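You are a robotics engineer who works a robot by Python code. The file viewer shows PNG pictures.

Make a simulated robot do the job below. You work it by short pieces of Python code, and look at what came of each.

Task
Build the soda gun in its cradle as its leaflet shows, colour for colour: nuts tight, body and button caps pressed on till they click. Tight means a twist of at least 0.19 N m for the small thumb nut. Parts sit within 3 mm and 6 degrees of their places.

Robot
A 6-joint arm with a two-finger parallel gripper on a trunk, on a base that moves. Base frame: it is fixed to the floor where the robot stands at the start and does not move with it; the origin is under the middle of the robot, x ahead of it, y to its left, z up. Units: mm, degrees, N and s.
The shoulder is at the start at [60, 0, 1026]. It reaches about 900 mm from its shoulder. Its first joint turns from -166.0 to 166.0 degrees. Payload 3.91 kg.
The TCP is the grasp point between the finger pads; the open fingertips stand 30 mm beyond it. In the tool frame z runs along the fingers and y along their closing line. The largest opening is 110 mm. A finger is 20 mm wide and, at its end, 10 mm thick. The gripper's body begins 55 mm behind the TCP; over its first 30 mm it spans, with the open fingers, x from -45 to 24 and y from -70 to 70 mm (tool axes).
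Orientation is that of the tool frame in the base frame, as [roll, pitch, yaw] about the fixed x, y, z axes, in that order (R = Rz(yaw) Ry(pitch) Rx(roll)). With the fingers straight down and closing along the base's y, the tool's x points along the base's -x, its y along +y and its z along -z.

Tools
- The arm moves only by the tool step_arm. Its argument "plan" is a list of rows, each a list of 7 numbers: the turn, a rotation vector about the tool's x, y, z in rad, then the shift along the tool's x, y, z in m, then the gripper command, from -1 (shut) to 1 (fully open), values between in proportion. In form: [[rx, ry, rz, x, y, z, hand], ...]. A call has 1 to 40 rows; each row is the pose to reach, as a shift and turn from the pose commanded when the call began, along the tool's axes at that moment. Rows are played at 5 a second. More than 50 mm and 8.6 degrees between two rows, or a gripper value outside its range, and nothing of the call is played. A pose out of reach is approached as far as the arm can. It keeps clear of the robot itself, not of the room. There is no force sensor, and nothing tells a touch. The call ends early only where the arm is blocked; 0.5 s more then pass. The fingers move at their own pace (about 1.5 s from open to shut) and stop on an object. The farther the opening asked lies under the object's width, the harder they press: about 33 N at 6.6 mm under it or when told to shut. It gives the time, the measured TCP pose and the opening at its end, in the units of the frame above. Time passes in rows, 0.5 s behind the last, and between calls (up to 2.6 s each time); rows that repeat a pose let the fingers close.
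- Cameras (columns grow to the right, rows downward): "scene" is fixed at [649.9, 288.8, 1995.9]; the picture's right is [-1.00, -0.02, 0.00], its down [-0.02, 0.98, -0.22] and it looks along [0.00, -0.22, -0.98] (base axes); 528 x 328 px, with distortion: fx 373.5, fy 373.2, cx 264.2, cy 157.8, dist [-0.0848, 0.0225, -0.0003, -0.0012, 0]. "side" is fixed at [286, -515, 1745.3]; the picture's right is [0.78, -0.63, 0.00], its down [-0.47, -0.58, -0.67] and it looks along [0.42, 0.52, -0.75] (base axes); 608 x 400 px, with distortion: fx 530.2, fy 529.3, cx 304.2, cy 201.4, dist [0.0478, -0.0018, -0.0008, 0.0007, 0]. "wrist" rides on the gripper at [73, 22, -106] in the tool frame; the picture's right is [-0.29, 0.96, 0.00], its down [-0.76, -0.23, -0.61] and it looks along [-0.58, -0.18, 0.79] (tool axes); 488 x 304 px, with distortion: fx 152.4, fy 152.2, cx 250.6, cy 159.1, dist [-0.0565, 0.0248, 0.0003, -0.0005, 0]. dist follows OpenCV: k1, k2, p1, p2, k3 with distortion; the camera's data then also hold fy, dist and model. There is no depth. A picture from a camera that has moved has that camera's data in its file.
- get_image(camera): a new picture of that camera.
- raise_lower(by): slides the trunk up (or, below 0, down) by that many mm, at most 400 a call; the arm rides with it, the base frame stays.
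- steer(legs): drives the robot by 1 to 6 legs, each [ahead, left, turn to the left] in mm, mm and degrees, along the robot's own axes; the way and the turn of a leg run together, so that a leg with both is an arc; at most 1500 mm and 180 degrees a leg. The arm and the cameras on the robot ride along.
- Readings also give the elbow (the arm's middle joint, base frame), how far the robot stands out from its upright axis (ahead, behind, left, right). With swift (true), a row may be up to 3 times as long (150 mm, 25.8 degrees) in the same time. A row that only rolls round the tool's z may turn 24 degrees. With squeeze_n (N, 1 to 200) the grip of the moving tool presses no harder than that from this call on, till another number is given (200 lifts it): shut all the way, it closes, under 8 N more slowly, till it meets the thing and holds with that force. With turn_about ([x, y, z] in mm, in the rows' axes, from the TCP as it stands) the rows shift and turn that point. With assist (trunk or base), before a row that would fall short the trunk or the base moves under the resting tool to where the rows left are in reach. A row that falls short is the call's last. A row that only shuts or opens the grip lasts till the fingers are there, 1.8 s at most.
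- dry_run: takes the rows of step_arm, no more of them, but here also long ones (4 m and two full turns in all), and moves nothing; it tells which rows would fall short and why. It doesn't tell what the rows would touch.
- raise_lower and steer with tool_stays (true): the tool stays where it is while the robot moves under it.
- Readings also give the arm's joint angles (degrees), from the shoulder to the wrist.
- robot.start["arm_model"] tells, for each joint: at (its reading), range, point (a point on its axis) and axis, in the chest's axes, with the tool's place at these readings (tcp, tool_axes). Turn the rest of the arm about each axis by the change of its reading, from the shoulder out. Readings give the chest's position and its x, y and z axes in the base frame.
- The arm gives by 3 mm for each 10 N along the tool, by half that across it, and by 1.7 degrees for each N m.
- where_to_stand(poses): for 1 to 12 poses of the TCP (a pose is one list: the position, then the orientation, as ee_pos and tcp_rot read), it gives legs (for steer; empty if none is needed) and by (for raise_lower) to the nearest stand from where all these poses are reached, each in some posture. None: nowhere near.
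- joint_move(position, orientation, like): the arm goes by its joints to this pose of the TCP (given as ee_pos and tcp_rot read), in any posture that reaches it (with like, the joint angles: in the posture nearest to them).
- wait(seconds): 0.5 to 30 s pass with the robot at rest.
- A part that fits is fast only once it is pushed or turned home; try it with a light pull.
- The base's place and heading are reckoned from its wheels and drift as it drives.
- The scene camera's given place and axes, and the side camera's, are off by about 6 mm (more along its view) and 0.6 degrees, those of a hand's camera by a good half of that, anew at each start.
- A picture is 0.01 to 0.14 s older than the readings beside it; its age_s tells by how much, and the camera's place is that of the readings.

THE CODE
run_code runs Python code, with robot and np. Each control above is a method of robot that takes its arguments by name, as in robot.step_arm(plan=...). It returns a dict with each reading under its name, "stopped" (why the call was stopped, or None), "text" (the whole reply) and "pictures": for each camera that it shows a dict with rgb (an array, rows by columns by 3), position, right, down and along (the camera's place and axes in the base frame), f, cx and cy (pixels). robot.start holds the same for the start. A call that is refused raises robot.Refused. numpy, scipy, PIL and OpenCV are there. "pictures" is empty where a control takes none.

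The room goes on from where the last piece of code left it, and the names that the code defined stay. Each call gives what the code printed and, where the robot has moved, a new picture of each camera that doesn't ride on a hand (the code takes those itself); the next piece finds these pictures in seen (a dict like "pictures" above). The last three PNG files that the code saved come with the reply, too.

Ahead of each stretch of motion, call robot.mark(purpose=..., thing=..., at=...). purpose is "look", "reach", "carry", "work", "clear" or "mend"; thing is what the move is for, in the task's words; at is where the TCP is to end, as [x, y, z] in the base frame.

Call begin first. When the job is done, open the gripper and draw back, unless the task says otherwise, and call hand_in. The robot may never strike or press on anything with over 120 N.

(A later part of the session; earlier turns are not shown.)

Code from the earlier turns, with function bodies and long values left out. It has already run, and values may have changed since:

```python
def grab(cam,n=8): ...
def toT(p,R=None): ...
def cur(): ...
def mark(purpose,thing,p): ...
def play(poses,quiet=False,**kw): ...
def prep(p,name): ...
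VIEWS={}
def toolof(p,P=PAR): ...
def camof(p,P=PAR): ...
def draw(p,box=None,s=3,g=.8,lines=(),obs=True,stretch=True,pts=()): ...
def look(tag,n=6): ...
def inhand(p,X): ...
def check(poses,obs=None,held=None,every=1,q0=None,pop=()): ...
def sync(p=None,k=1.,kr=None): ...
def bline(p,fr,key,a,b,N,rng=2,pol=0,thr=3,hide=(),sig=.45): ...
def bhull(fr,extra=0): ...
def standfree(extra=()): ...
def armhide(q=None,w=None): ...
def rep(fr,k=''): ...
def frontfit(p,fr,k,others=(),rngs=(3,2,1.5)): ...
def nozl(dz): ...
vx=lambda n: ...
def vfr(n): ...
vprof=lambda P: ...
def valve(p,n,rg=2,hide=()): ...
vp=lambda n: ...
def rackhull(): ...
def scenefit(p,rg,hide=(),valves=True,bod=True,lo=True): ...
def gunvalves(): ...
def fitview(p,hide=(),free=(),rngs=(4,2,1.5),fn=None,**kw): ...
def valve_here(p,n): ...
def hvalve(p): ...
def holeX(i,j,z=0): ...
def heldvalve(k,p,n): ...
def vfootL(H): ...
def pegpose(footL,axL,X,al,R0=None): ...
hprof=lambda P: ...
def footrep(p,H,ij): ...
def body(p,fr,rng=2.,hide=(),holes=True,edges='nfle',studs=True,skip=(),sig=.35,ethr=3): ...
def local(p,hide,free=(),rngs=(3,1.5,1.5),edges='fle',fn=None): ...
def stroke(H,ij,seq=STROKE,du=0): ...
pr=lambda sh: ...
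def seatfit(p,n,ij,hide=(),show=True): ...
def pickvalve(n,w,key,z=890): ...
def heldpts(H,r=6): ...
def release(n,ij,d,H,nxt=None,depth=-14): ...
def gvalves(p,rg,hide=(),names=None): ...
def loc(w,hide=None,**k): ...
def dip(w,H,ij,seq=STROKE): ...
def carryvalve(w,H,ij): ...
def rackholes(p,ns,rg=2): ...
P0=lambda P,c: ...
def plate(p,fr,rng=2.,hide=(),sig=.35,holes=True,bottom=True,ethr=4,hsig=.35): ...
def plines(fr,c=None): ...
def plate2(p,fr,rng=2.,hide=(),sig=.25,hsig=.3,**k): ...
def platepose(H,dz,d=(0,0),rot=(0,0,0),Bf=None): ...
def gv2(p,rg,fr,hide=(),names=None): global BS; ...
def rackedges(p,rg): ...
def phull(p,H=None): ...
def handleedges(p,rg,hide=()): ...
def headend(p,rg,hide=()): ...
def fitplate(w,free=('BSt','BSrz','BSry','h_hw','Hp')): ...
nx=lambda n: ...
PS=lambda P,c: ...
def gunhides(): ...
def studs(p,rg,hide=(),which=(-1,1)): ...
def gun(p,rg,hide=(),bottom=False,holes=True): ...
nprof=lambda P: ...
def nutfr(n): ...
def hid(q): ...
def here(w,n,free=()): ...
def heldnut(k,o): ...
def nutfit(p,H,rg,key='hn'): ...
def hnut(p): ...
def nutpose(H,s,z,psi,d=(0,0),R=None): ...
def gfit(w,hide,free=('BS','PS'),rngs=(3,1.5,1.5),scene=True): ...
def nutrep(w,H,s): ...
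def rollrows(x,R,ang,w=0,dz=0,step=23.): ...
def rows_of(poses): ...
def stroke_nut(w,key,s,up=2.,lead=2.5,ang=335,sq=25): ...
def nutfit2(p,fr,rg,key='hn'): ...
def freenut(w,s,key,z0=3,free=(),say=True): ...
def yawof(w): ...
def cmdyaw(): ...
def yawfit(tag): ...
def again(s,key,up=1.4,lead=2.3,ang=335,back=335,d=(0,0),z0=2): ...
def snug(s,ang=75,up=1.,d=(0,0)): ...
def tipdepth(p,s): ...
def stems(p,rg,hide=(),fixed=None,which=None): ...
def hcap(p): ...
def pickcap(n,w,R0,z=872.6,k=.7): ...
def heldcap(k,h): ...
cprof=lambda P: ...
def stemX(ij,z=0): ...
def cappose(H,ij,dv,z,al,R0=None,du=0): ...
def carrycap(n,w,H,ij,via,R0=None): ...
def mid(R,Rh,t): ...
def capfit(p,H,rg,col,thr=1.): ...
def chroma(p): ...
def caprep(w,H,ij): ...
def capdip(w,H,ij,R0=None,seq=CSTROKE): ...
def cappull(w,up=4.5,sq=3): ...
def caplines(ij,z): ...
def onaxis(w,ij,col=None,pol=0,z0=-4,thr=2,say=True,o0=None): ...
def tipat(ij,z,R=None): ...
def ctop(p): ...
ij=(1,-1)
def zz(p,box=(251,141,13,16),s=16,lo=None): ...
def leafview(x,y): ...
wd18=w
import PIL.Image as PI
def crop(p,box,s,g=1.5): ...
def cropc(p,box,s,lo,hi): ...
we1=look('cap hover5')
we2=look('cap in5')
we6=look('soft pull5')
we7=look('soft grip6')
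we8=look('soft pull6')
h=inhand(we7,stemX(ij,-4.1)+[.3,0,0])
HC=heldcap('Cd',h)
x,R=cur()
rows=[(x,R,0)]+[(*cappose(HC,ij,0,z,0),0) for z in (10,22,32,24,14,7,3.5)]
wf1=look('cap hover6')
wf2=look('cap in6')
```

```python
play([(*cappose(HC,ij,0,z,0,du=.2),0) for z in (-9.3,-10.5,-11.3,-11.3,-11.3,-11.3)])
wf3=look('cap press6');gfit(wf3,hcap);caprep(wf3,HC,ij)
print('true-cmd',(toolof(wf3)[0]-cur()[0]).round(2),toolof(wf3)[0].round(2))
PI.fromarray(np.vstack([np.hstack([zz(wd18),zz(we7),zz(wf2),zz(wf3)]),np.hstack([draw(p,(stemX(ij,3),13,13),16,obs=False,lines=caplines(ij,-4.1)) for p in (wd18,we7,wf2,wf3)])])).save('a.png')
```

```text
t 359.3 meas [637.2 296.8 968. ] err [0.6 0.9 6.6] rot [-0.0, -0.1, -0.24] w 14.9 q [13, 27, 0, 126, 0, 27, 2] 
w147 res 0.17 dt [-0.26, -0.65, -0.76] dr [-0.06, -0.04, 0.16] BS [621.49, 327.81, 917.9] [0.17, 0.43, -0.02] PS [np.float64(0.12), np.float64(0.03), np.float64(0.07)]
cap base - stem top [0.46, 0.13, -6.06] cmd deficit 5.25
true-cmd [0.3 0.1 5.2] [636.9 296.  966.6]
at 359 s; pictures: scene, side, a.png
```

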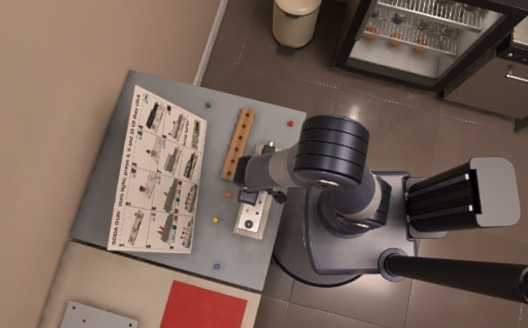

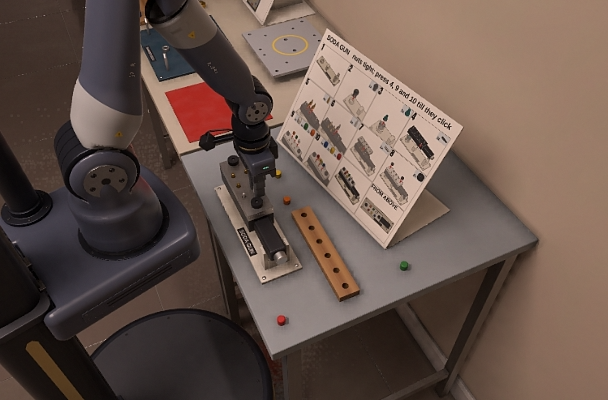

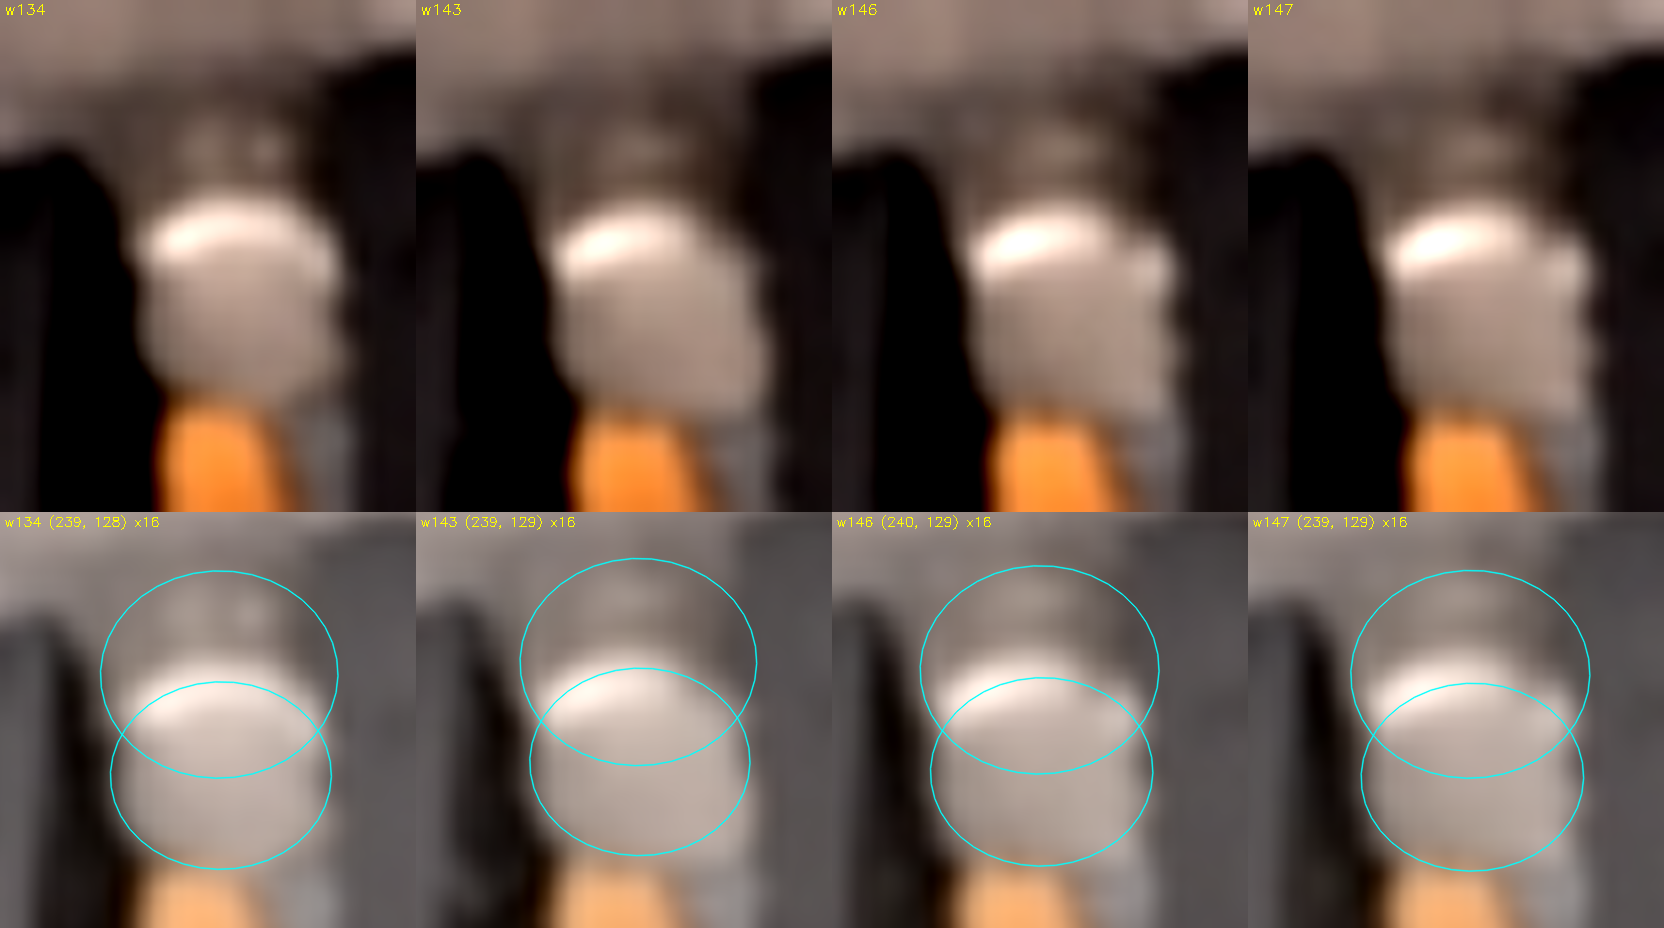

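```python
for k in range(42,68):
    n='w%d'%k
    if n not in VIEWS: continue
    p=VIEWS[n];t,R=toolof(p);x,Rc=toT(*p['cmd'])
    print(k,p['tag'].ljust(14),'true',t.round(1),'true-cmd',(t-x).round(1),'tilt',round(np.degrees(np.arccos(-R[2,2])),1),'w',p['w'])
for k in list(range(76,110)):
    n='w%d'%k
    if n not in VIEWS: continue
    p=VIEWS[n];t,R=toolof(p);x,Rc=toT(*p['cmd'])
    print(k,p['tag'].ljust(14),'true',t.round(1),'true-cmd',(t-x).round(1),'tilt',round(np.degrees(np.arccos(-R[2,2])),1),'w',p['w'])
```

```text
42 v1a            true [726.1 254.6 925. ] true-cmd [-0.3 -2.8  0. ] tilt 0.1 w 23.7
43 v1b            true [725.7 257.1 888.5] true-cmd [-0.3 -0.1 -1.5] tilt 0.1 w 10.6
44 v1c            true [635.9 354.9 968.7] true-cmd [-0.5 -0.3 -0.8] tilt 10.0 w 10.6
45 v1d            true [636.3 362.3 954.4] true-cmd [-0.2  0.1 -0.4] tilt 0.1 w 10.6
46 v1 deep        true [636.5 362.4 949.6] true-cmd [0.  0.2 0.3] tilt 0.1 w 10.6
47 after v1       true [635.3 362.9 982.1] true-cmd [-1.2  0.7  0.8] tilt 0.2 w 20.5
48 v3 hover       true [724.7 175.8 923.7] true-cmd [ 0.2 -0.7 -1.3] tilt 0.3 w 23.2
49 v3 held        true [724.7 176.8 890.9] true-cmd [0.8 0.1 0.9] tilt 0.5 w 10.4
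50 hover hole     true [607.9 355.2 973.9] true-cmd [0.4 0.  2.4] tilt 10.1 w 10.4
51 v3 in          true [606.7 362.5 955. ] true-cmd [-0.8  0.4 -2.3] tilt 0.2 w 10.4
52 v4 hover       true [723.3 137.8 924.2] true-cmd [-0.5  0.6 -0.8] tilt 0.2 w 23.5
53 v4 held        true [723.3 136.1 890. ] true-cmd [-0.1 -0.4  0. ] tilt 0.3 w 10.4
54 hover hole     true [638.  323.2 970.1] true-cmd [ 1.3 -0.2 -0.3] tilt 10.2 w 10.4
55 in             true [636.3 330.2 956.2] true-cmd [-0.4  0.1  0. ] tilt 0.5 w 10.4
56 v6 hover       true [718.7  54.8 923.4] true-cmd [-3.  -1.  -1.6] tilt 0.3 w 23.6
57 v6 held        true [720.8  56.  891.5] true-cmd [-0.8  0.7  1.5] tilt 0.2 w 10.5
58 hover hole     true [607.3 324.2 970.2] true-cmd [ 1.5  1.1 -1.7] tilt 9.9 w 10.5
59 in             true [606.5 329.5 958.2] true-cmd [ 0.7 -0.7  0.5] tilt 0.5 w 10.5
60 v2 hover       true [725.7 215.  926.4] true-cmd [ 0.7 -1.8  1.4] tilt 0.1 w 23.3
61 v2 held        true [725.1 215.2 890.1] true-cmd [ 0.1 -1.2  0.1] tilt 0.1 w 10.7
62 hover hole     true [635.3 291.5 972.1] true-cmd [-1.5  0.2  1.7] tilt 9.9 w 10.7
63 in             true [636.1 296.6 956. ] true-cmd [-0.6 -1.5 -0.1] tilt 0.3 w 10.7
64 v5 hover       true [722.2  94.9 923.7] true-cmd [-0.2 -1.6 -1.3] tilt 0.1 w 23.7
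65 v5 held        true [721.9  95.8 889.5] true-cmd [-0.7 -0.  -0.5] tilt 0.2 w 10.3
66 hover hole     true [606.  293.1 970.6] true-cmd [0.1 1.7 0.8] tilt 9.9 w 10.3
67 in             true [606.9 296.4 955.7] true-cmd [ 1.  -1.8  0.2] tilt 0.1 w 10.3
76 nut1 hover     true [605.3 489.8 900.1] true-cmd [-0.2  0.7  0.1] tilt 0.5 w 40.3
77 nut1 held      true [604.6 488.9 874.1] true-cmd [-0.1 -0.   1.3] tilt 0.5 w 23.4
78 nut1 over      true [621.7 395.2 985.4] true-cmd [-0.1 -0.2 -0.9] tilt 0.0 w 23.4
79 nut1 on        true [622.4 396.4 979.3] true-cmd [0.2 0.5 3.3] tilt 0.1 w 23.4
80 nut1 t1        true [622.5 396.5 976.8] true-cmd [0.5 0.9 0.3] tilt 0.3 w 23.4
81 nut1 t2        true [622.6 396.9 974.6] true-cmd [1.  1.5 1. ] tilt 0.3 w 23.1
82 nut1 push      true [621.9 396.5 972.1] true-cmd [0.3 1.2 2.1] tilt 0.2 w 23.1
83 nut1 open      true [622.5 396.  970.8] true-cmd [0.9 0.9 0.7] tilt 0.4 w 31.9
84 nut1 regrip    true [622.5 396.4 970. ] true-cmd [ 1.2  1.  -0. ] tilt 0.3 w 23.3
85 nut1 t3        true [621.7 396.5 969.8] true-cmd [0.3 1.1 1.7] tilt 0.2 w 23.2
86 nut1 t4        true [622.2 396.7 969.6] true-cmd [0.8 1.3 1.5] tilt 0.3 w 23.4
87 nut1 open2     true [622.5 395.6 968.4] true-cmd [1.1 0.2 0.4] tilt 0.1 w 31.9
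88 nut1 t5        true [621.5 396.3 969.9] true-cmd [0.6 0.4 2.4] tilt 0.2 w 23.8
89 nut turn       true [621.9 396.6 968.7] true-cmd [1.1 0.8 1.6] tilt 0.1 w 22.4
90 nut turn       true [621.2 396.6 967.9] true-cmd [0.4 0.7 1.5] tilt 0.1 w 23.9
91 nut turn       true [621.4 396.  966.2] true-cmd [0.6 0.2 0.5] tilt 0.1 w 23.9
92 held rest      true [621.5 396.2 966.2] true-cmd [0.6 0.4 0.5] tilt 0.1 w 23.9
93 open rest      true [621.9 396.6 965.8] true-cmd [1.1 0.8 0.1] tilt 0.2 w 31.7
94 held rest      true [621.5 396.1 967.1] true-cmd [0.6 0.3 1.4] tilt 0.1 w 23.7
95 open rest      true [621.9 396.  966.7] true-cmd [1.  0.1 1. ] tilt 0.1 w 32.0
96 nut2 hover     true [713.4 459.7 900.1] true-cmd [-0.5  0.4  0.1] tilt 0.1 w 39.7
97 nut2 held      true [714.3 459.6 873.5] true-cmd [0.3 0.9 0.3] tilt 0.3 w 23.8
98 nut2 over      true [620.5 259.  985.1] true-cmd [-1.2 -1.1  0.8] tilt 0.1 w 23.8
99 nut2 on        true [621.1 259.3 977. ] true-cmd [-0.1  0.   1.1] tilt 0.2 w 23.8
100 nut2 t1        true [621.2 259.1 971.2] true-cmd [ 0.1 -0.1  2.3] tilt 0.3 w 23.6
101 nut turn       true [621.5 259.  968.6] true-cmd [ 0.3 -0.2  0.6] tilt 0.1 w 23.4
102 nut turn       true [621.3 259.  968.1] true-cmd [ 0.1 -0.2  1. ] tilt 0.2 w 22.3
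103 nut turn       true [622.  259.1 967.7] true-cmd [ 0.7 -0.1  1.2] tilt 0.1 w 24.1
104 nut turn       true [621.2 258.9 966.4] true-cmd [-0.  -0.3  0.7] tilt 0.2 w 23.3
105 open rest      true [622.3 258.5 965. ] true-cmd [ 1.1 -0.8 -0.7] tilt 0.3 w 32.3
106 held rest      true [621.2 259.4 965.3] true-cmd [ 0.5 -0.3 -0.4] tilt 0.2 w 23.4
107 open rest      true [622.1 258.5 965.1] true-cmd [ 1.4 -1.2 -0.6] tilt 0.3 w 32.6
108 white hover    true [730.1 542.6 897.9] true-cmd [ 1.2  0.3 -0.1] tilt 0.2 w 28.4
109 white held     true [730.9 543.4 873.7] true-cmd [2.1 1.1 1.1] tilt 0.4 w 14.6
at 359 s; pictures: none, as the robot has not moved
```

```python
x,R=cur()
rows=rollrows(x+[0,0,.7],R,90,0,step=15)
check(rows,pop=('v%d'%k+s for k in range(1,7) for s in('fing','held'))) if False else None
mark('work','white button cap',x+[0,0,5.2])
play(rows)
wf4=look('cap twist');gfit(wf4,hcap);caprep(wf4,HC,ij)
print('true-cmd',(toolof(wf4)[0]-cur()[0]).round(2),toolof(wf4)[0].round(2))
PI.fromarray(np.vstack([np.hstack([zz(wf3),zz(wf4)]),np.hstack([draw(p,(stemX(ij,3),13,13),16,obs=False,lines=caplines(ij,-4.1)) for p in (wf3,wf4)])])).save('a.png')
PI.fromarray(crop(wf4,(170,70,330,200),7,1.2)).save('b.png')
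```

```text
t 360.9 meas [637.5 296.9 968. ] err [0.9 1.  5.9] rot [-0.0, 0.3, 0.16] w 14.9 q [13, 27, 0, 125, 0, 28, 91] 
w148 res 0.24 dt [-1.2, -0.13, -0.29] dr [0.07, -0.08, 0.32] BS [621.27, 328.91, 917.67] [0.2, 0.5, -0.56] PS [np.float64(0.07), np.float64(0.3), np.float64(-0.12)]
cap base - stem top [-0.09, 0.2, -5.44] cmd deficit 4.91
true-cmd [-0.3  1.3  4.9] [636.3 297.2 967. ]
at 361 s; pictures: scene, side, a.png, b.png
```

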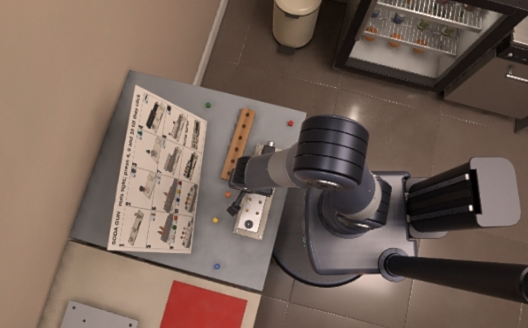

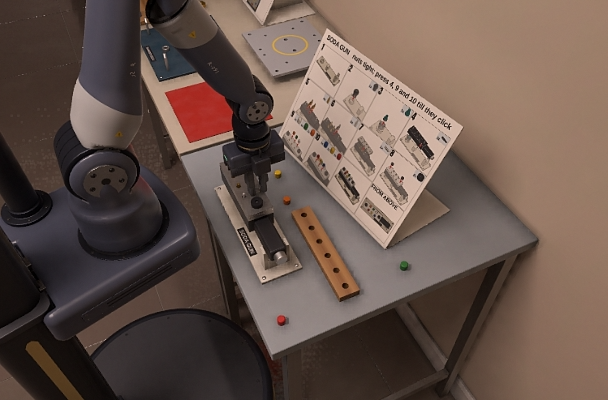

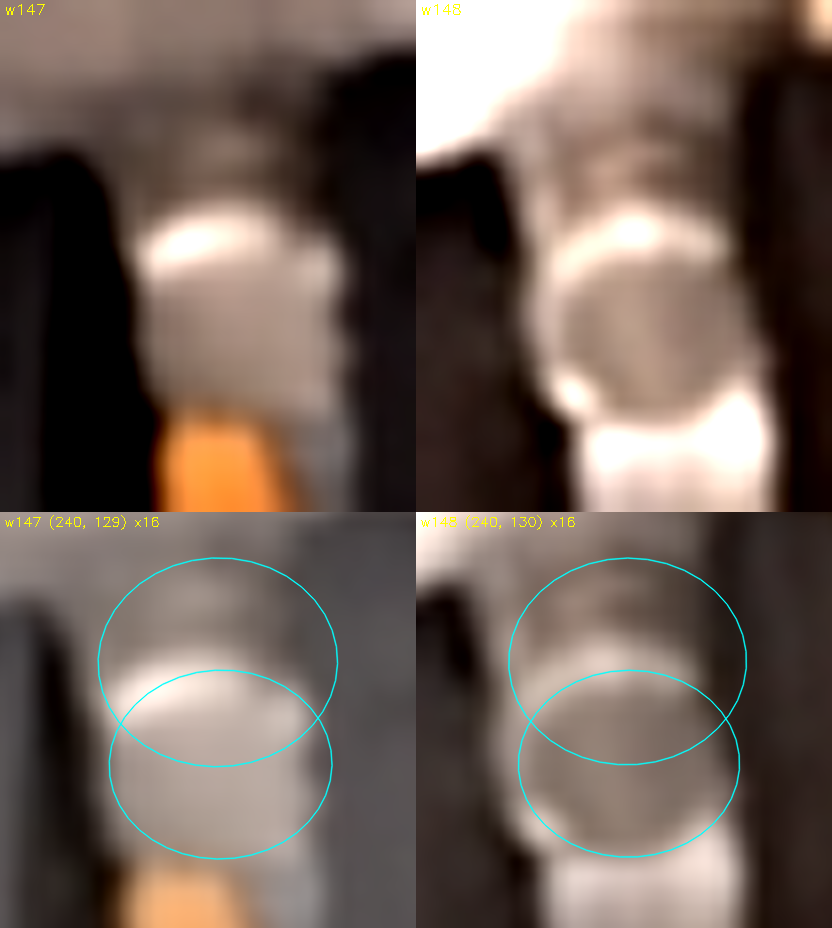

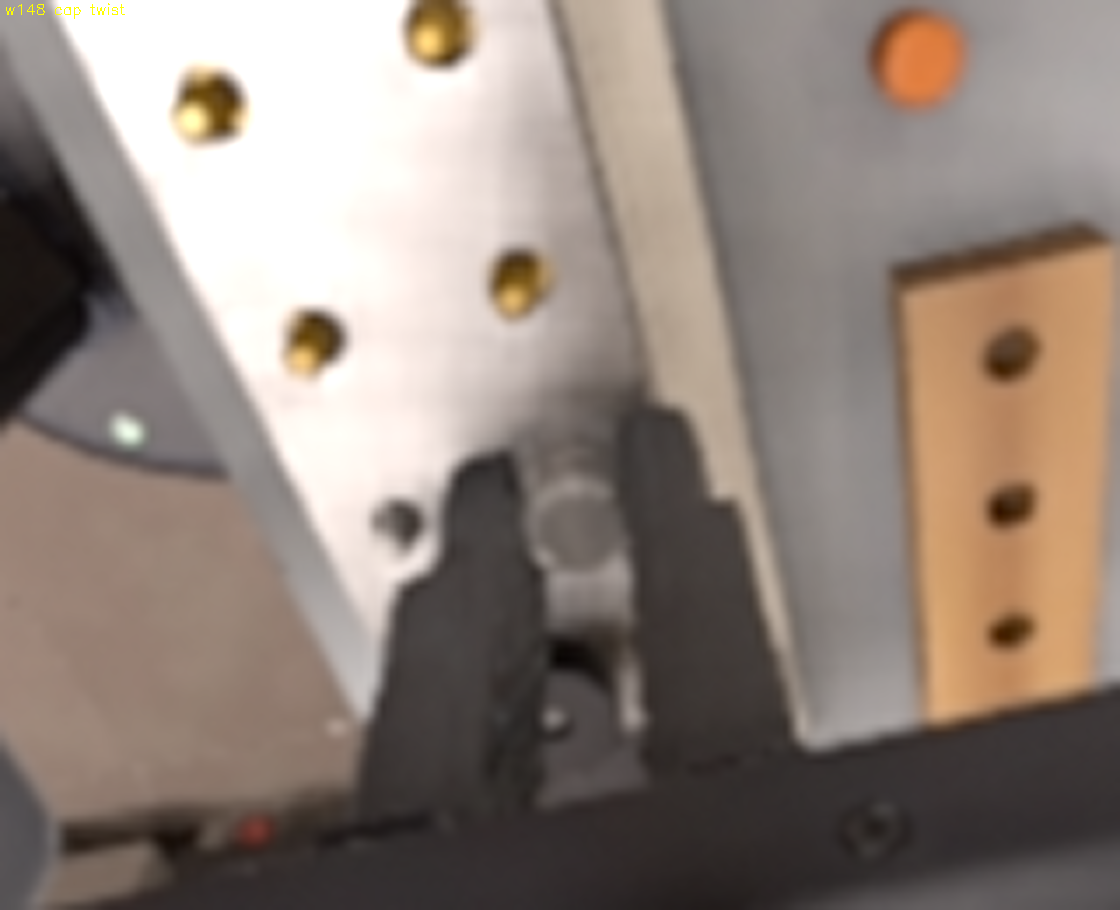

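```python
x,R=cur()
mark('clear','white button cap',x+[0,0,4.5])
play([(x+[0,0,2],R,0),(x+[0,0,3.9],R,0),(x+[0,0,3.9],R,20),(x+[0,0,4.7],R,20)])
wf5=look('cap free6');gfit(wf5,hcap)
print('true-cmd',(toolof(wf5)[0]-cur()[0]).round(2),(toolof(wf5)[0]-stemX(ij)).round(2),(toolof(wf4)[0]-stemX(ij)).round(2))
PI.fromarray(np.vstack([np.hstack([zz(wf4),zz(wf5)]),np.hstack([draw(p,(stemX(ij,3),13,13),16,obs=False,lines=caplines(ij,-4.1)) for p in (wf4,wf5)])])).save('a.png')
```

```text
t 362.3 meas [637.4 295.8 967.5] err [ 0.8 -0.1  0.7] rot [-0.0, 0.1, 0.06] w 19.9 q [14, 27, 0, 125, 0, 28, 91] 
w149 res 0.19 dt [-0.36, 0.03, -0.2] dr [0.01, -0.06, -0.01] BS [621.24, 328.26, 917.66] [0.2, 0.51, -0.09] PS [np.float64(0.06), np.float64(0.14), np.float64(0.05)]
true-cmd [-0.1 -0.2  0.1] [ 0.1 -0.5 26. ] [-0.2  0.9 26.1]
at 362 s; pictures: scene, side, a.png
```

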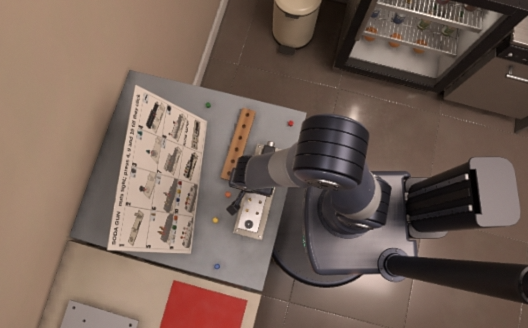

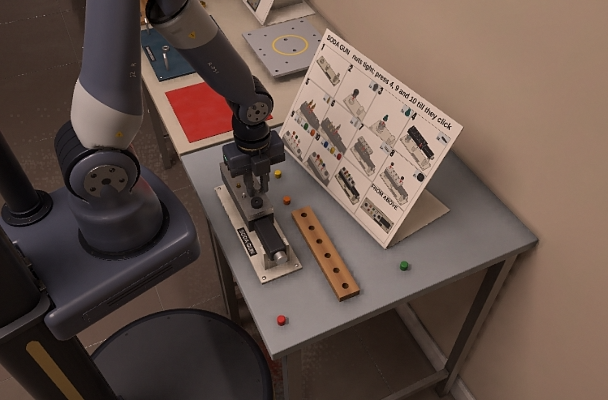

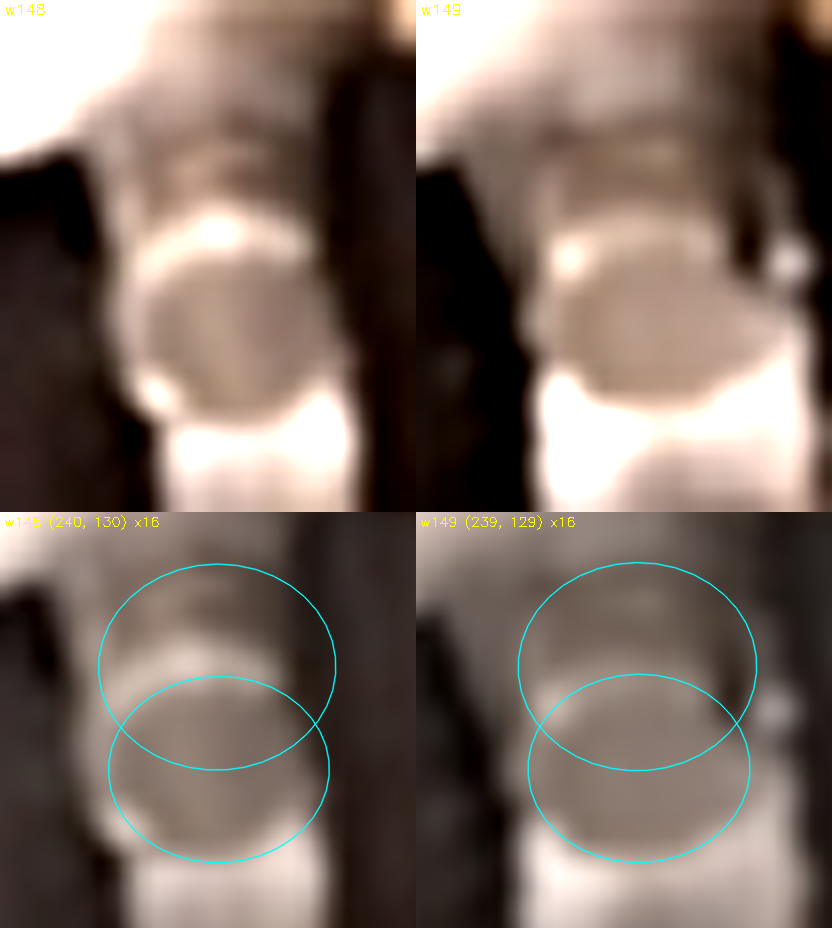

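```python
x,R=cur()
mark('work','white button cap (light pull)',x+[0,0,6])
play([(x,R,15.3),(x,R,15.3)])
wf6=look('soft grip7');gfit(wf6,hcap)
play([(x+[0,0,z],R,15.3) for z in (1.5,3,4.5,6)])
wf7=look('soft pull7');gfit(wf7,hcap)
print((toolof(wf6)[0]-stemX(ij)).round(2),(toolof(wf7)[0]-stemX(ij)).round(2),'true-cmd',(toolof(wf7)[0]-cur()[0]).round(2))
PI.fromarray(np.vstack([np.hstack([zz(wf5),zz(wf6),zz(wf7)]),np.hstack([draw(p,(stemX(ij,3),13,13),16,obs=False,lines=caplines(ij,-4.1)) for p in (wf5,wf6,wf7)])])).save('a.png')
```

```text
t 363.8 meas [637.4 295.9 967. ] err [ 0.8 -0.   0.2] rot [-0.1, 0.2, 0.06] w 15.9 q [14, 27, 0, 125, 0, 28, 92] 
w150 res 0.20 dt [-0.8, -0.56, 0.29] dr [0.03, -0.05, -0.0] BS [621.19, 328.12, 917.64] [0.19, 0.5, -0.12] PS [np.float64(0.05), np.float64(0.11), np.float64(0.04)]
t 365.3 meas [637.3 298.2 974.1] err [0.7 2.2 1.3] rot [-0.2, 0.3, -0.14] w 15.9 q [13, 26, 0, 125, 0, 29, 92] 
w151 res 0.19 dt [-0.63, -1.03, 0.13] dr [-0.09, -0.15, -0.02] BS [621.08, 328.28, 917.67] [0.22, 0.52, -0.15] PS [np.float64(0.02), np.float64(0.15), np.float64(0.02)]
[ 0.7 -1.  26.5] [ 0.7  1.3 33.1] true-cmd [0.4 1.6 1.2]
at 365 s; pictures: scene, side, a.png
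```

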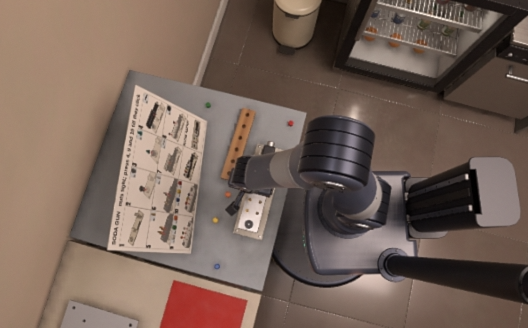

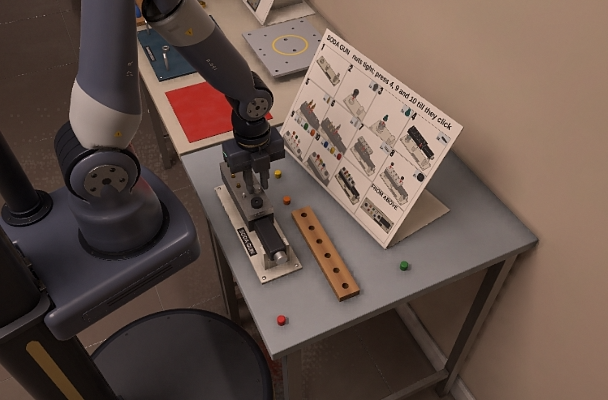

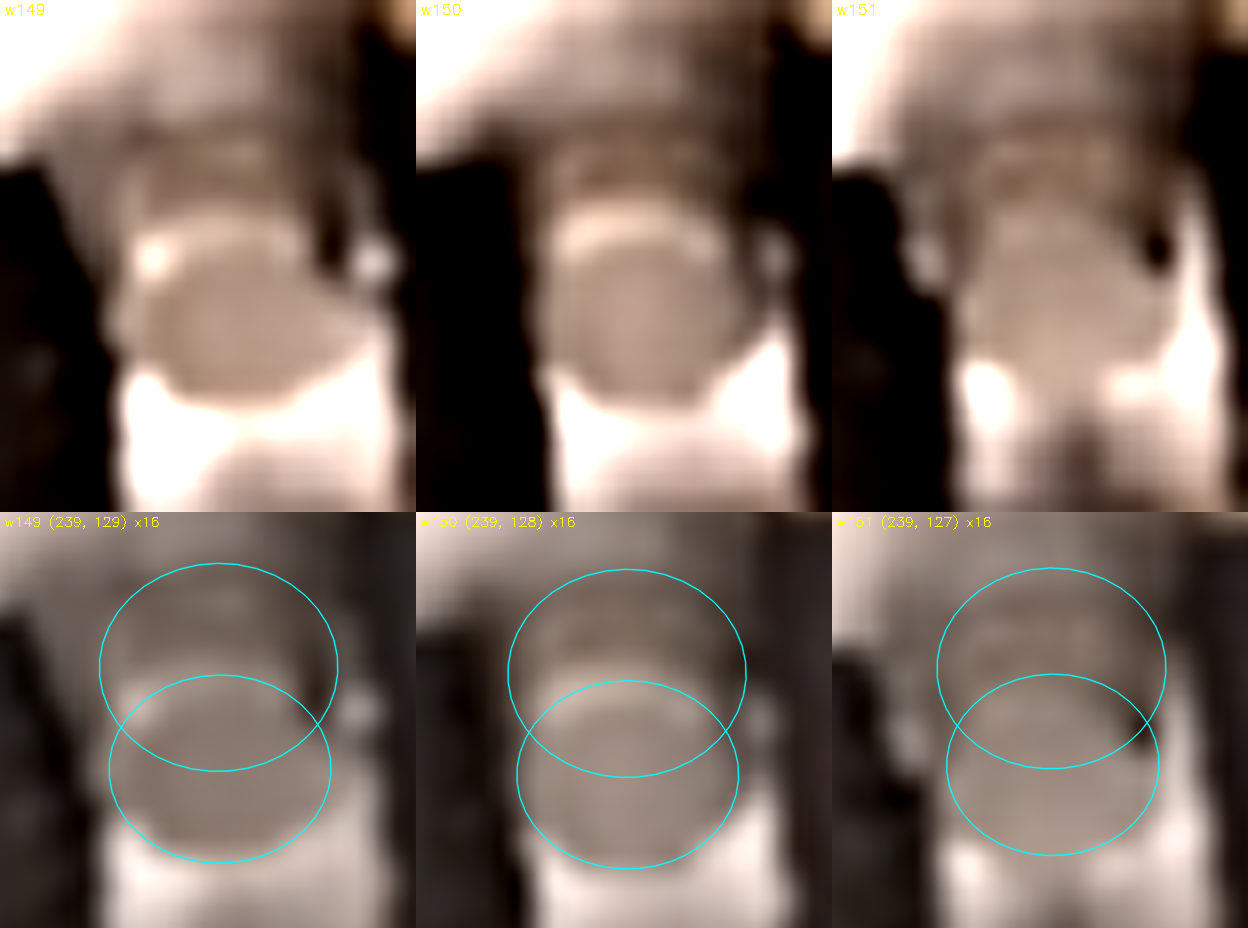

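```python
Dn=prep(grab('side',24),'D77')
a=np.hstack([cropc(p,(228,112,276,166),12,20,170) for p in (wf5,wf6,wf7)])
b=np.hstack([draw(Dn,(stemX(ij,3),18,18),16,obs=False),draw(Dn,(stemX(ij,3),18,18),16,obs=False,lines=caplines(ij,-4.1)),draw(Dn,(stemX(ij,3),18,18),16,obs=False,lines=caplines(ij,2.5))])
PI.fromarray(np.vstack([a,b])).save('a.png')
```

```text
at 365 s; pictures: a.png
```

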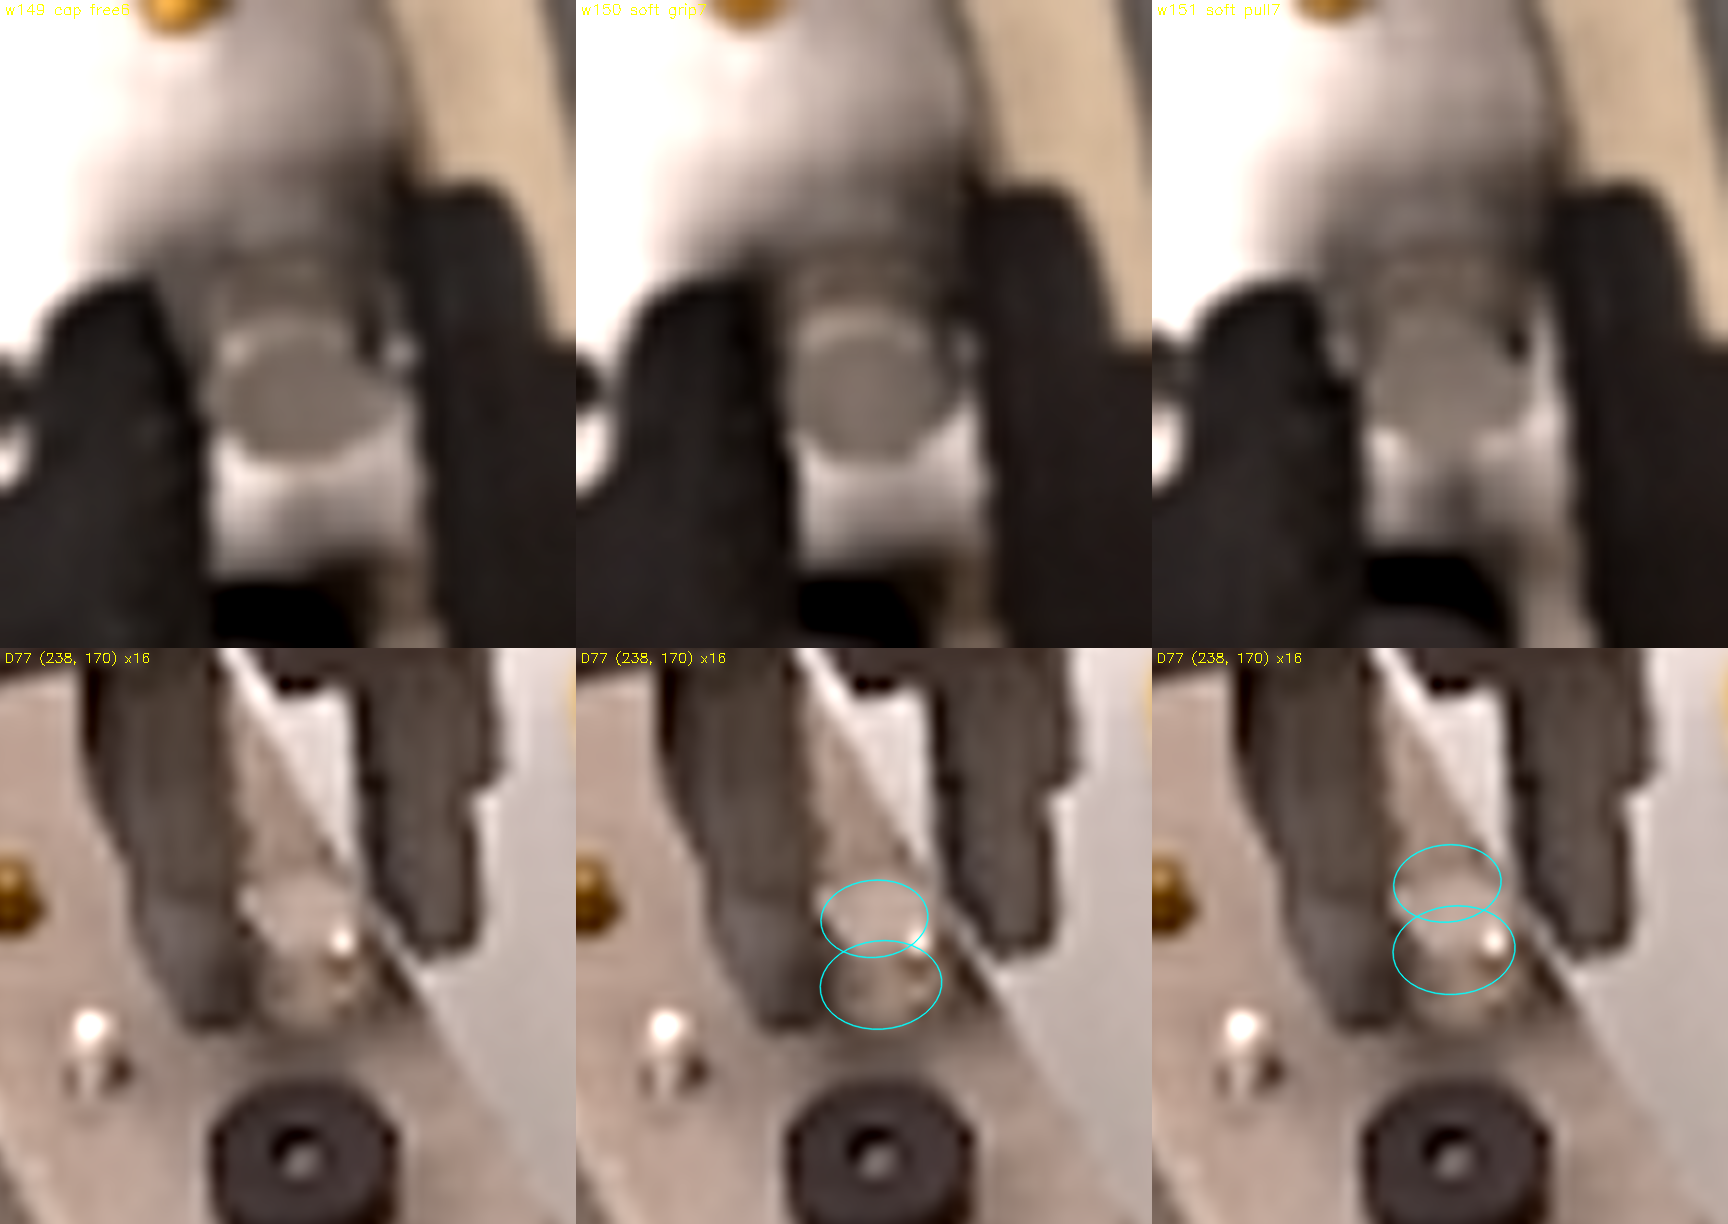

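```python
x,R=cur();x=np.r_[stemX(ij)[:2]+[.2,0],x[2]-6.2]
mark('work','white button cap (light pull)',x+[0,0,6])
play([(x+[0,0,5],R,19),(x+[0,0,1.5],R,19),(x,R,19),(x,R,14.8),(x,R,14.8)])
wf8=look('soft grip8');gfit(wf8,hcap);Da=prep(grab('side',24),'D78')
play([(x+[0,0,z],R,14.8) for z in (1.5,3,4.5,6)])
wf9=look('soft pull8');gfit(wf9,hcap);Db=prep(grab('side',24),'D79')
print((toolof(wf8)[0]-stemX(ij)).round(2),(toolof(wf9)[0]-stemX(ij)).round(2),'true-cmd',(toolof(wf9)[0]-cur()[0]).round(2))
a=np.hstack([cropc(p,(228,112,276,166),12,20,170) for p in (wf7,wf8,wf9)])
b=np.hstack([draw(p,(stemX(ij,3),18,18),16,obs=False,lines=caplines(ij,-4.1)) for p in (Dn,Da,Db)])
PI.fromarray(np.vstack([a,b])).save('a.png')
```

```text
t 366.8 meas [636.7 298.2 967.3] err [0.2 2.  0.7] rot [-0.2, -0.2, -0.04] w 15.8 q [13, 27, 0, 126, 0, 27, 92] 
w152 res 0.18 dt [-0.34, -1.13, 0.29] dr [0.03, -0.03, -0.02] BS [621.15, 328.1, 917.57] [0.19, 0.47, -0.12] PS [np.float64(0.04), np.float64(0.1), np.float64(0.04)]
t 367.8 meas [636.2 298.4 972.6] err [-0.2  2.2  0. ] rot [-0.2, -0.2, 0.06] w 15.8 q [13, 26, 0, 126, 0, 28, 92] 
w153 res 0.16 dt [-0.27, -1.01, -0.17] dr [-0.03, -0.12, -0.06] BS [621.03, 328.15, 917.63] [0.19, 0.5, -0.08] PS [np.float64(0.01), np.float64(0.11), np.float64(0.05)]
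[-0.2  1.  26.7] [-0.6  0.8 31.9] true-cmd [-0.8  0.7  0.2]
at 368 s; pictures: scene, side, a.png
```

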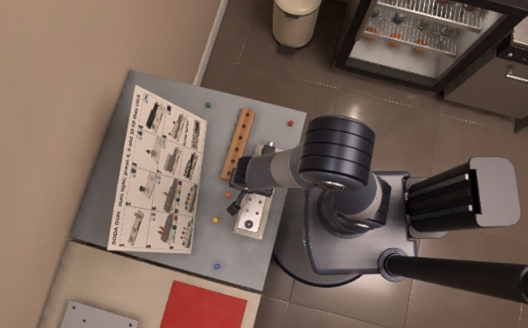

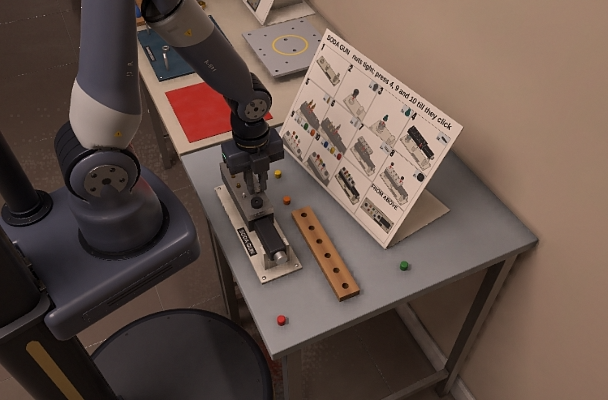

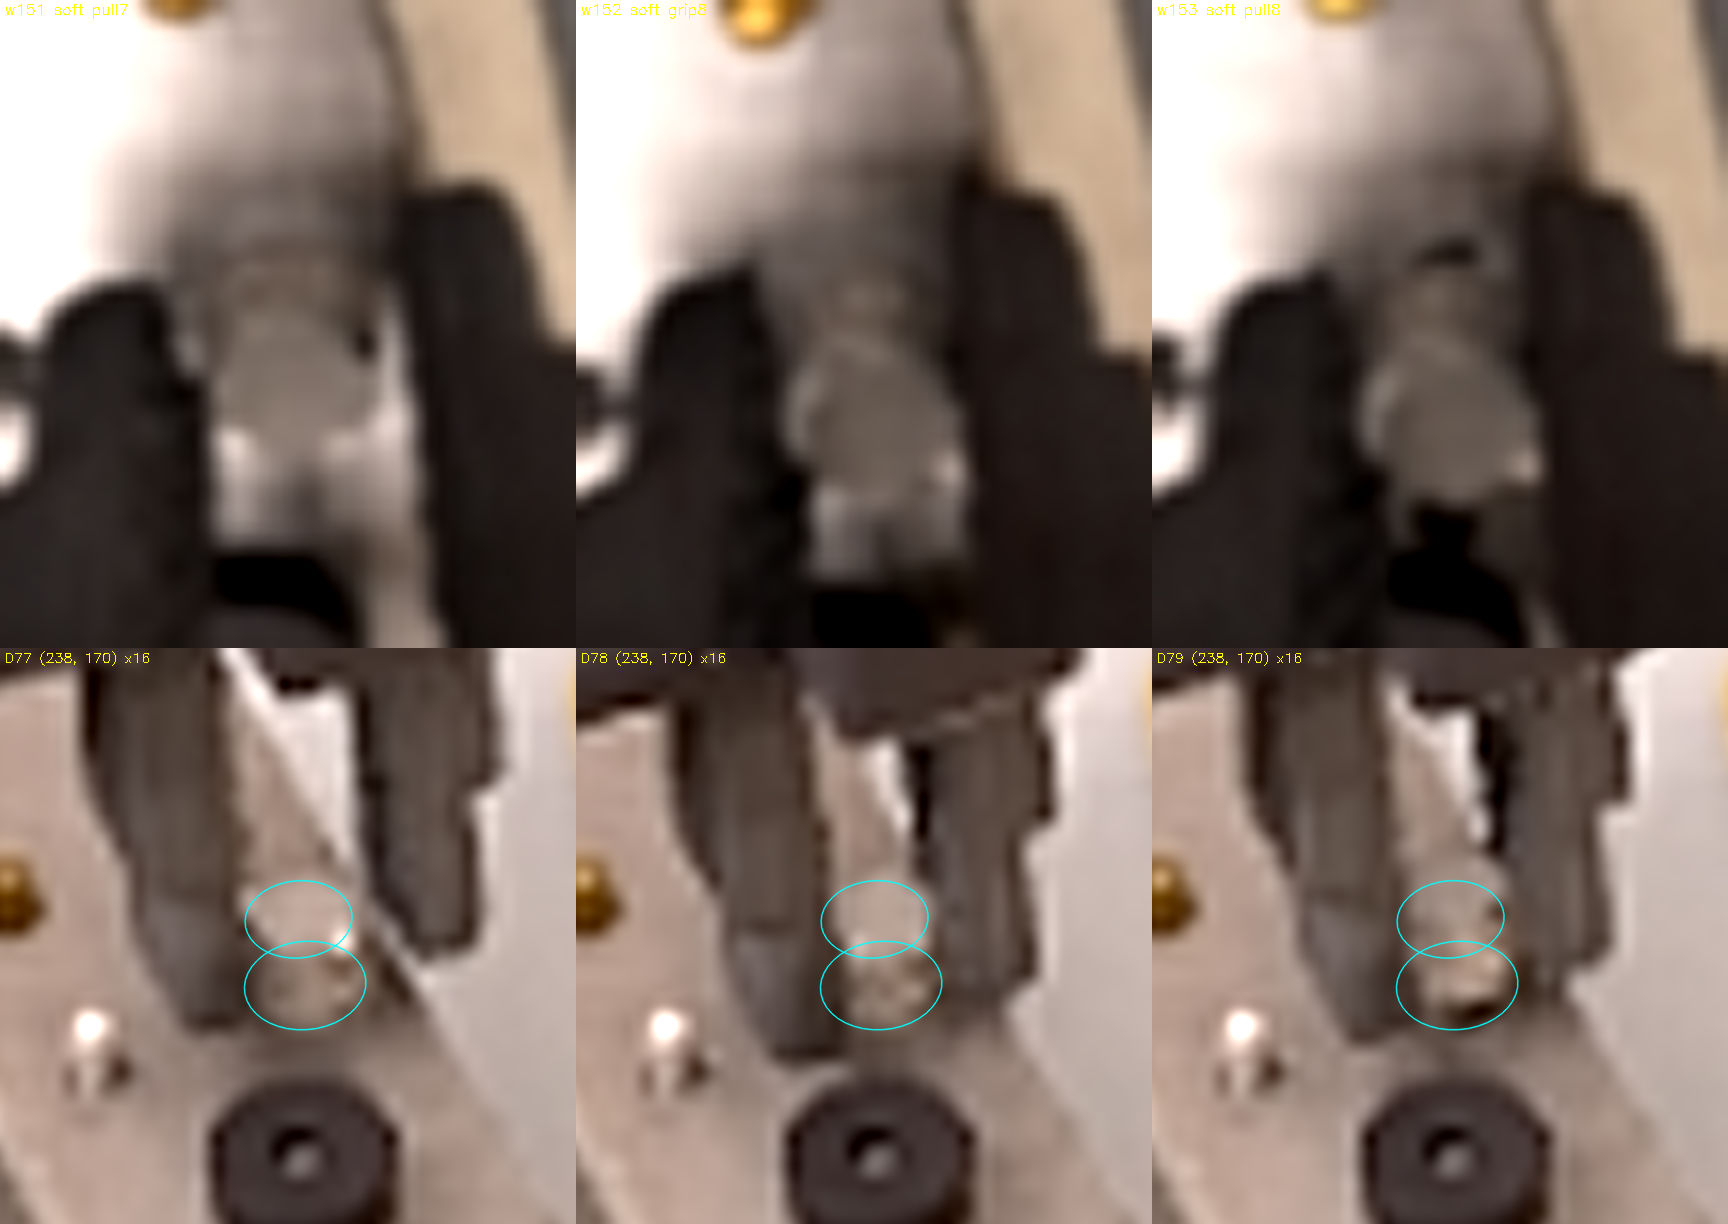

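```python
def tipl(p,w=None):
    c=camof(p);w=p['w'] if w is None else w;g=w/2+.45;L=[]
    for s in(1,-1):
        P=np.array([[9.45,s*g,10],[9.45,s*g,30],[9.45,s*(g+9.8),30],[9.45,s*(g+9.8),15]]);L.append(P@c['R'].T+c['t'])
    return L
ks=('w118','w139','w140','w143','w147','w150','w151','w152')
ims=[draw(VIEWS[k],(252,136,24,20),10,obs=False,lines=tipl(VIEWS[k])) for k in ks]
PI.fromarray(np.vstack([np.hstack(ims[:4]),np.hstack(ims[4:])])).save('a.png')
```

```text
fn=lambda P,c,n=n:g3(P,'L'+n)

at 368 s; pictures: a.png
```

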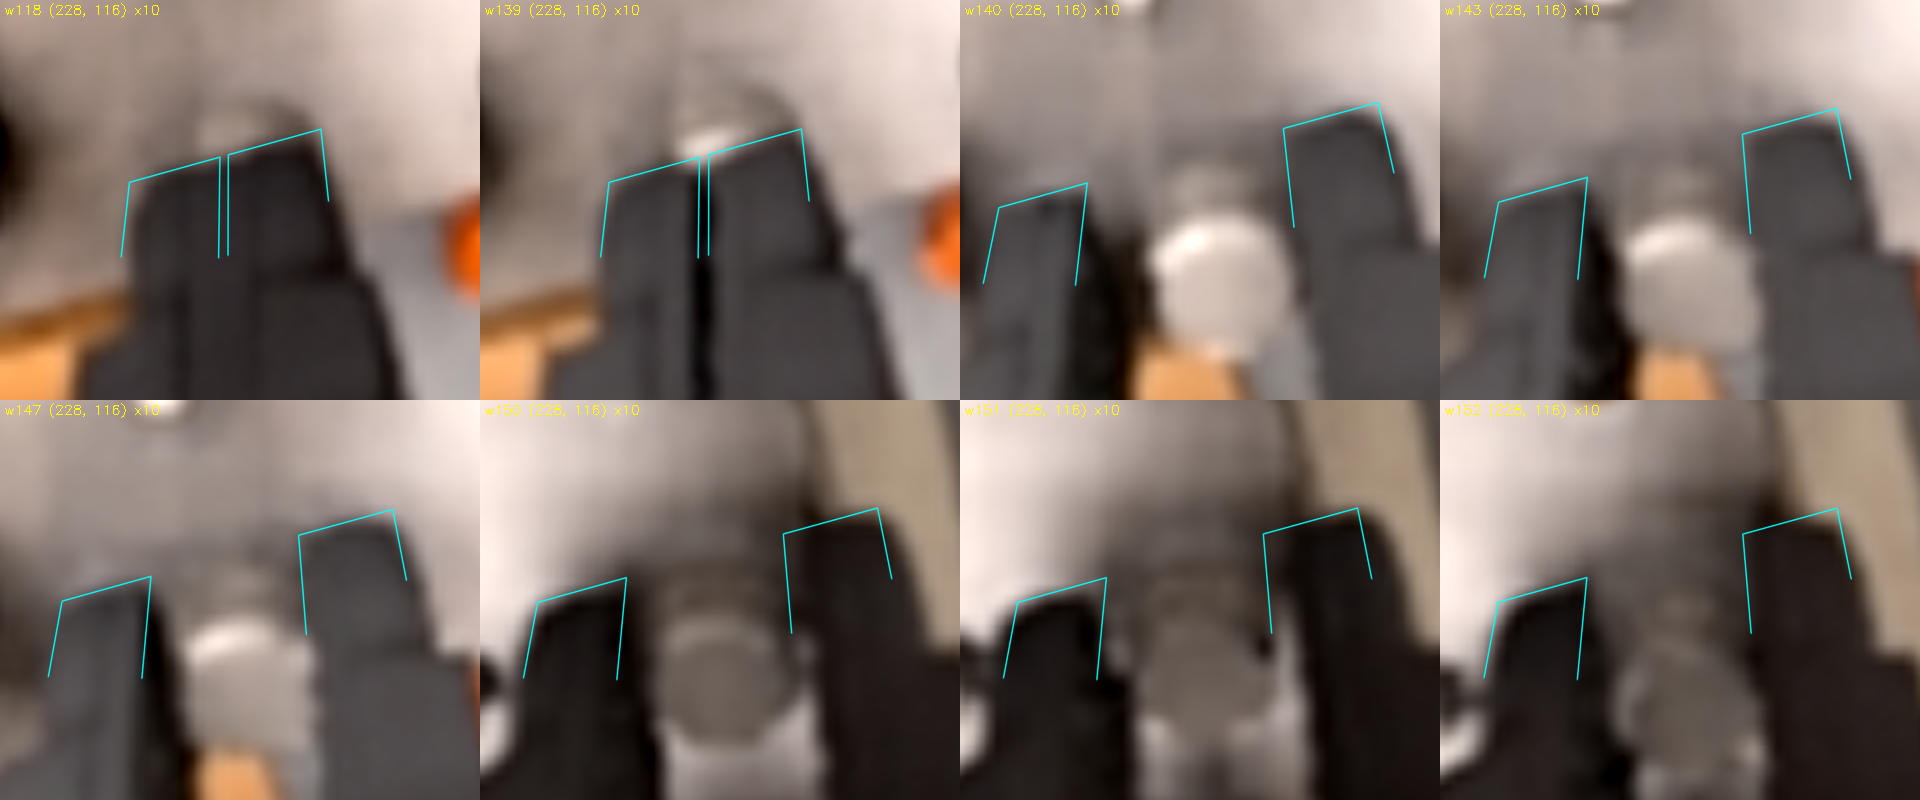

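```python
gfit(wf8,hcap)
h=inhand(wf8,stemX(ij,-5.));print(h)
HC=heldcap('Ce',h)
gfit(wf9,hcap);sync(wf9,k=.4,kr=.3)
x,R90=cur()
mark('mend','white button cap (lift clear, set on again)',cappose(HC,ij,0,3,0,R90)[0])
rows=[(x,R90,0)]+[(*cappose(HC,ij,0,z,0,R90),0) for z in (8,22,32,24,14,7,3.5)]
play(rows)
wg1=look('cap hover9');gfit(wg1,hcap);caprep(wg1,HC,ij)
print('true-cmd',(toolof(wg1)[0]-cur()[0]).round(2))
PI.fromarray(np.hstack([cropc(p,(228,112,276,166),12,20,170) for p in (wf8,wf9,wg1)])).save('a.png')
```

```text
w152 res 0.18 dt [-0.34, -1.13, 0.29] dr [0.03, -0.03, -0.02] BS [621.15, 328.1, 917.57] [0.19, 0.47, -0.12] PS [np.float64(0.04), np.float64(0.1), np.float64(0.03)]
[-0.9  0.1 31.7]
w153 res 0.16 dt [-0.27, -1.01, -0.17] dr [-0.03, -0.12, -0.06] BS [621.03, 328.15, 917.63] [0.19, 0.5, -0.08] PS [np.float64(0.01), np.float64(0.11), np.float64(0.05)]
true-cmd [-0.8, 0.69, 0.22] rot [-0.22, -0.33, -0.02]
t 370.0 meas [636.  297.4 976.9] err [-0.3  0.4  0.7] rot [0.4, 0.0, 0.07] w 14.6 q [13, 25, 0, 126, 1, 30, 91] 
w154 res 0.16 dt [-1.02, -0.67, 1.2] dr [-0.11, -0.11, -0.08] BS [620.98, 328.08, 917.61] [0.22, 0.44, -0.18] PS [np.float64(-0.0), np.float64(0.1), np.float64(0.01)]
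cap base - stem top [-0.75, 0.55, 5.6] cmd deficit 2.08
true-cmd [-1.   0.3  2.1]
at 370 s; pictures: scene, side, a.png
```

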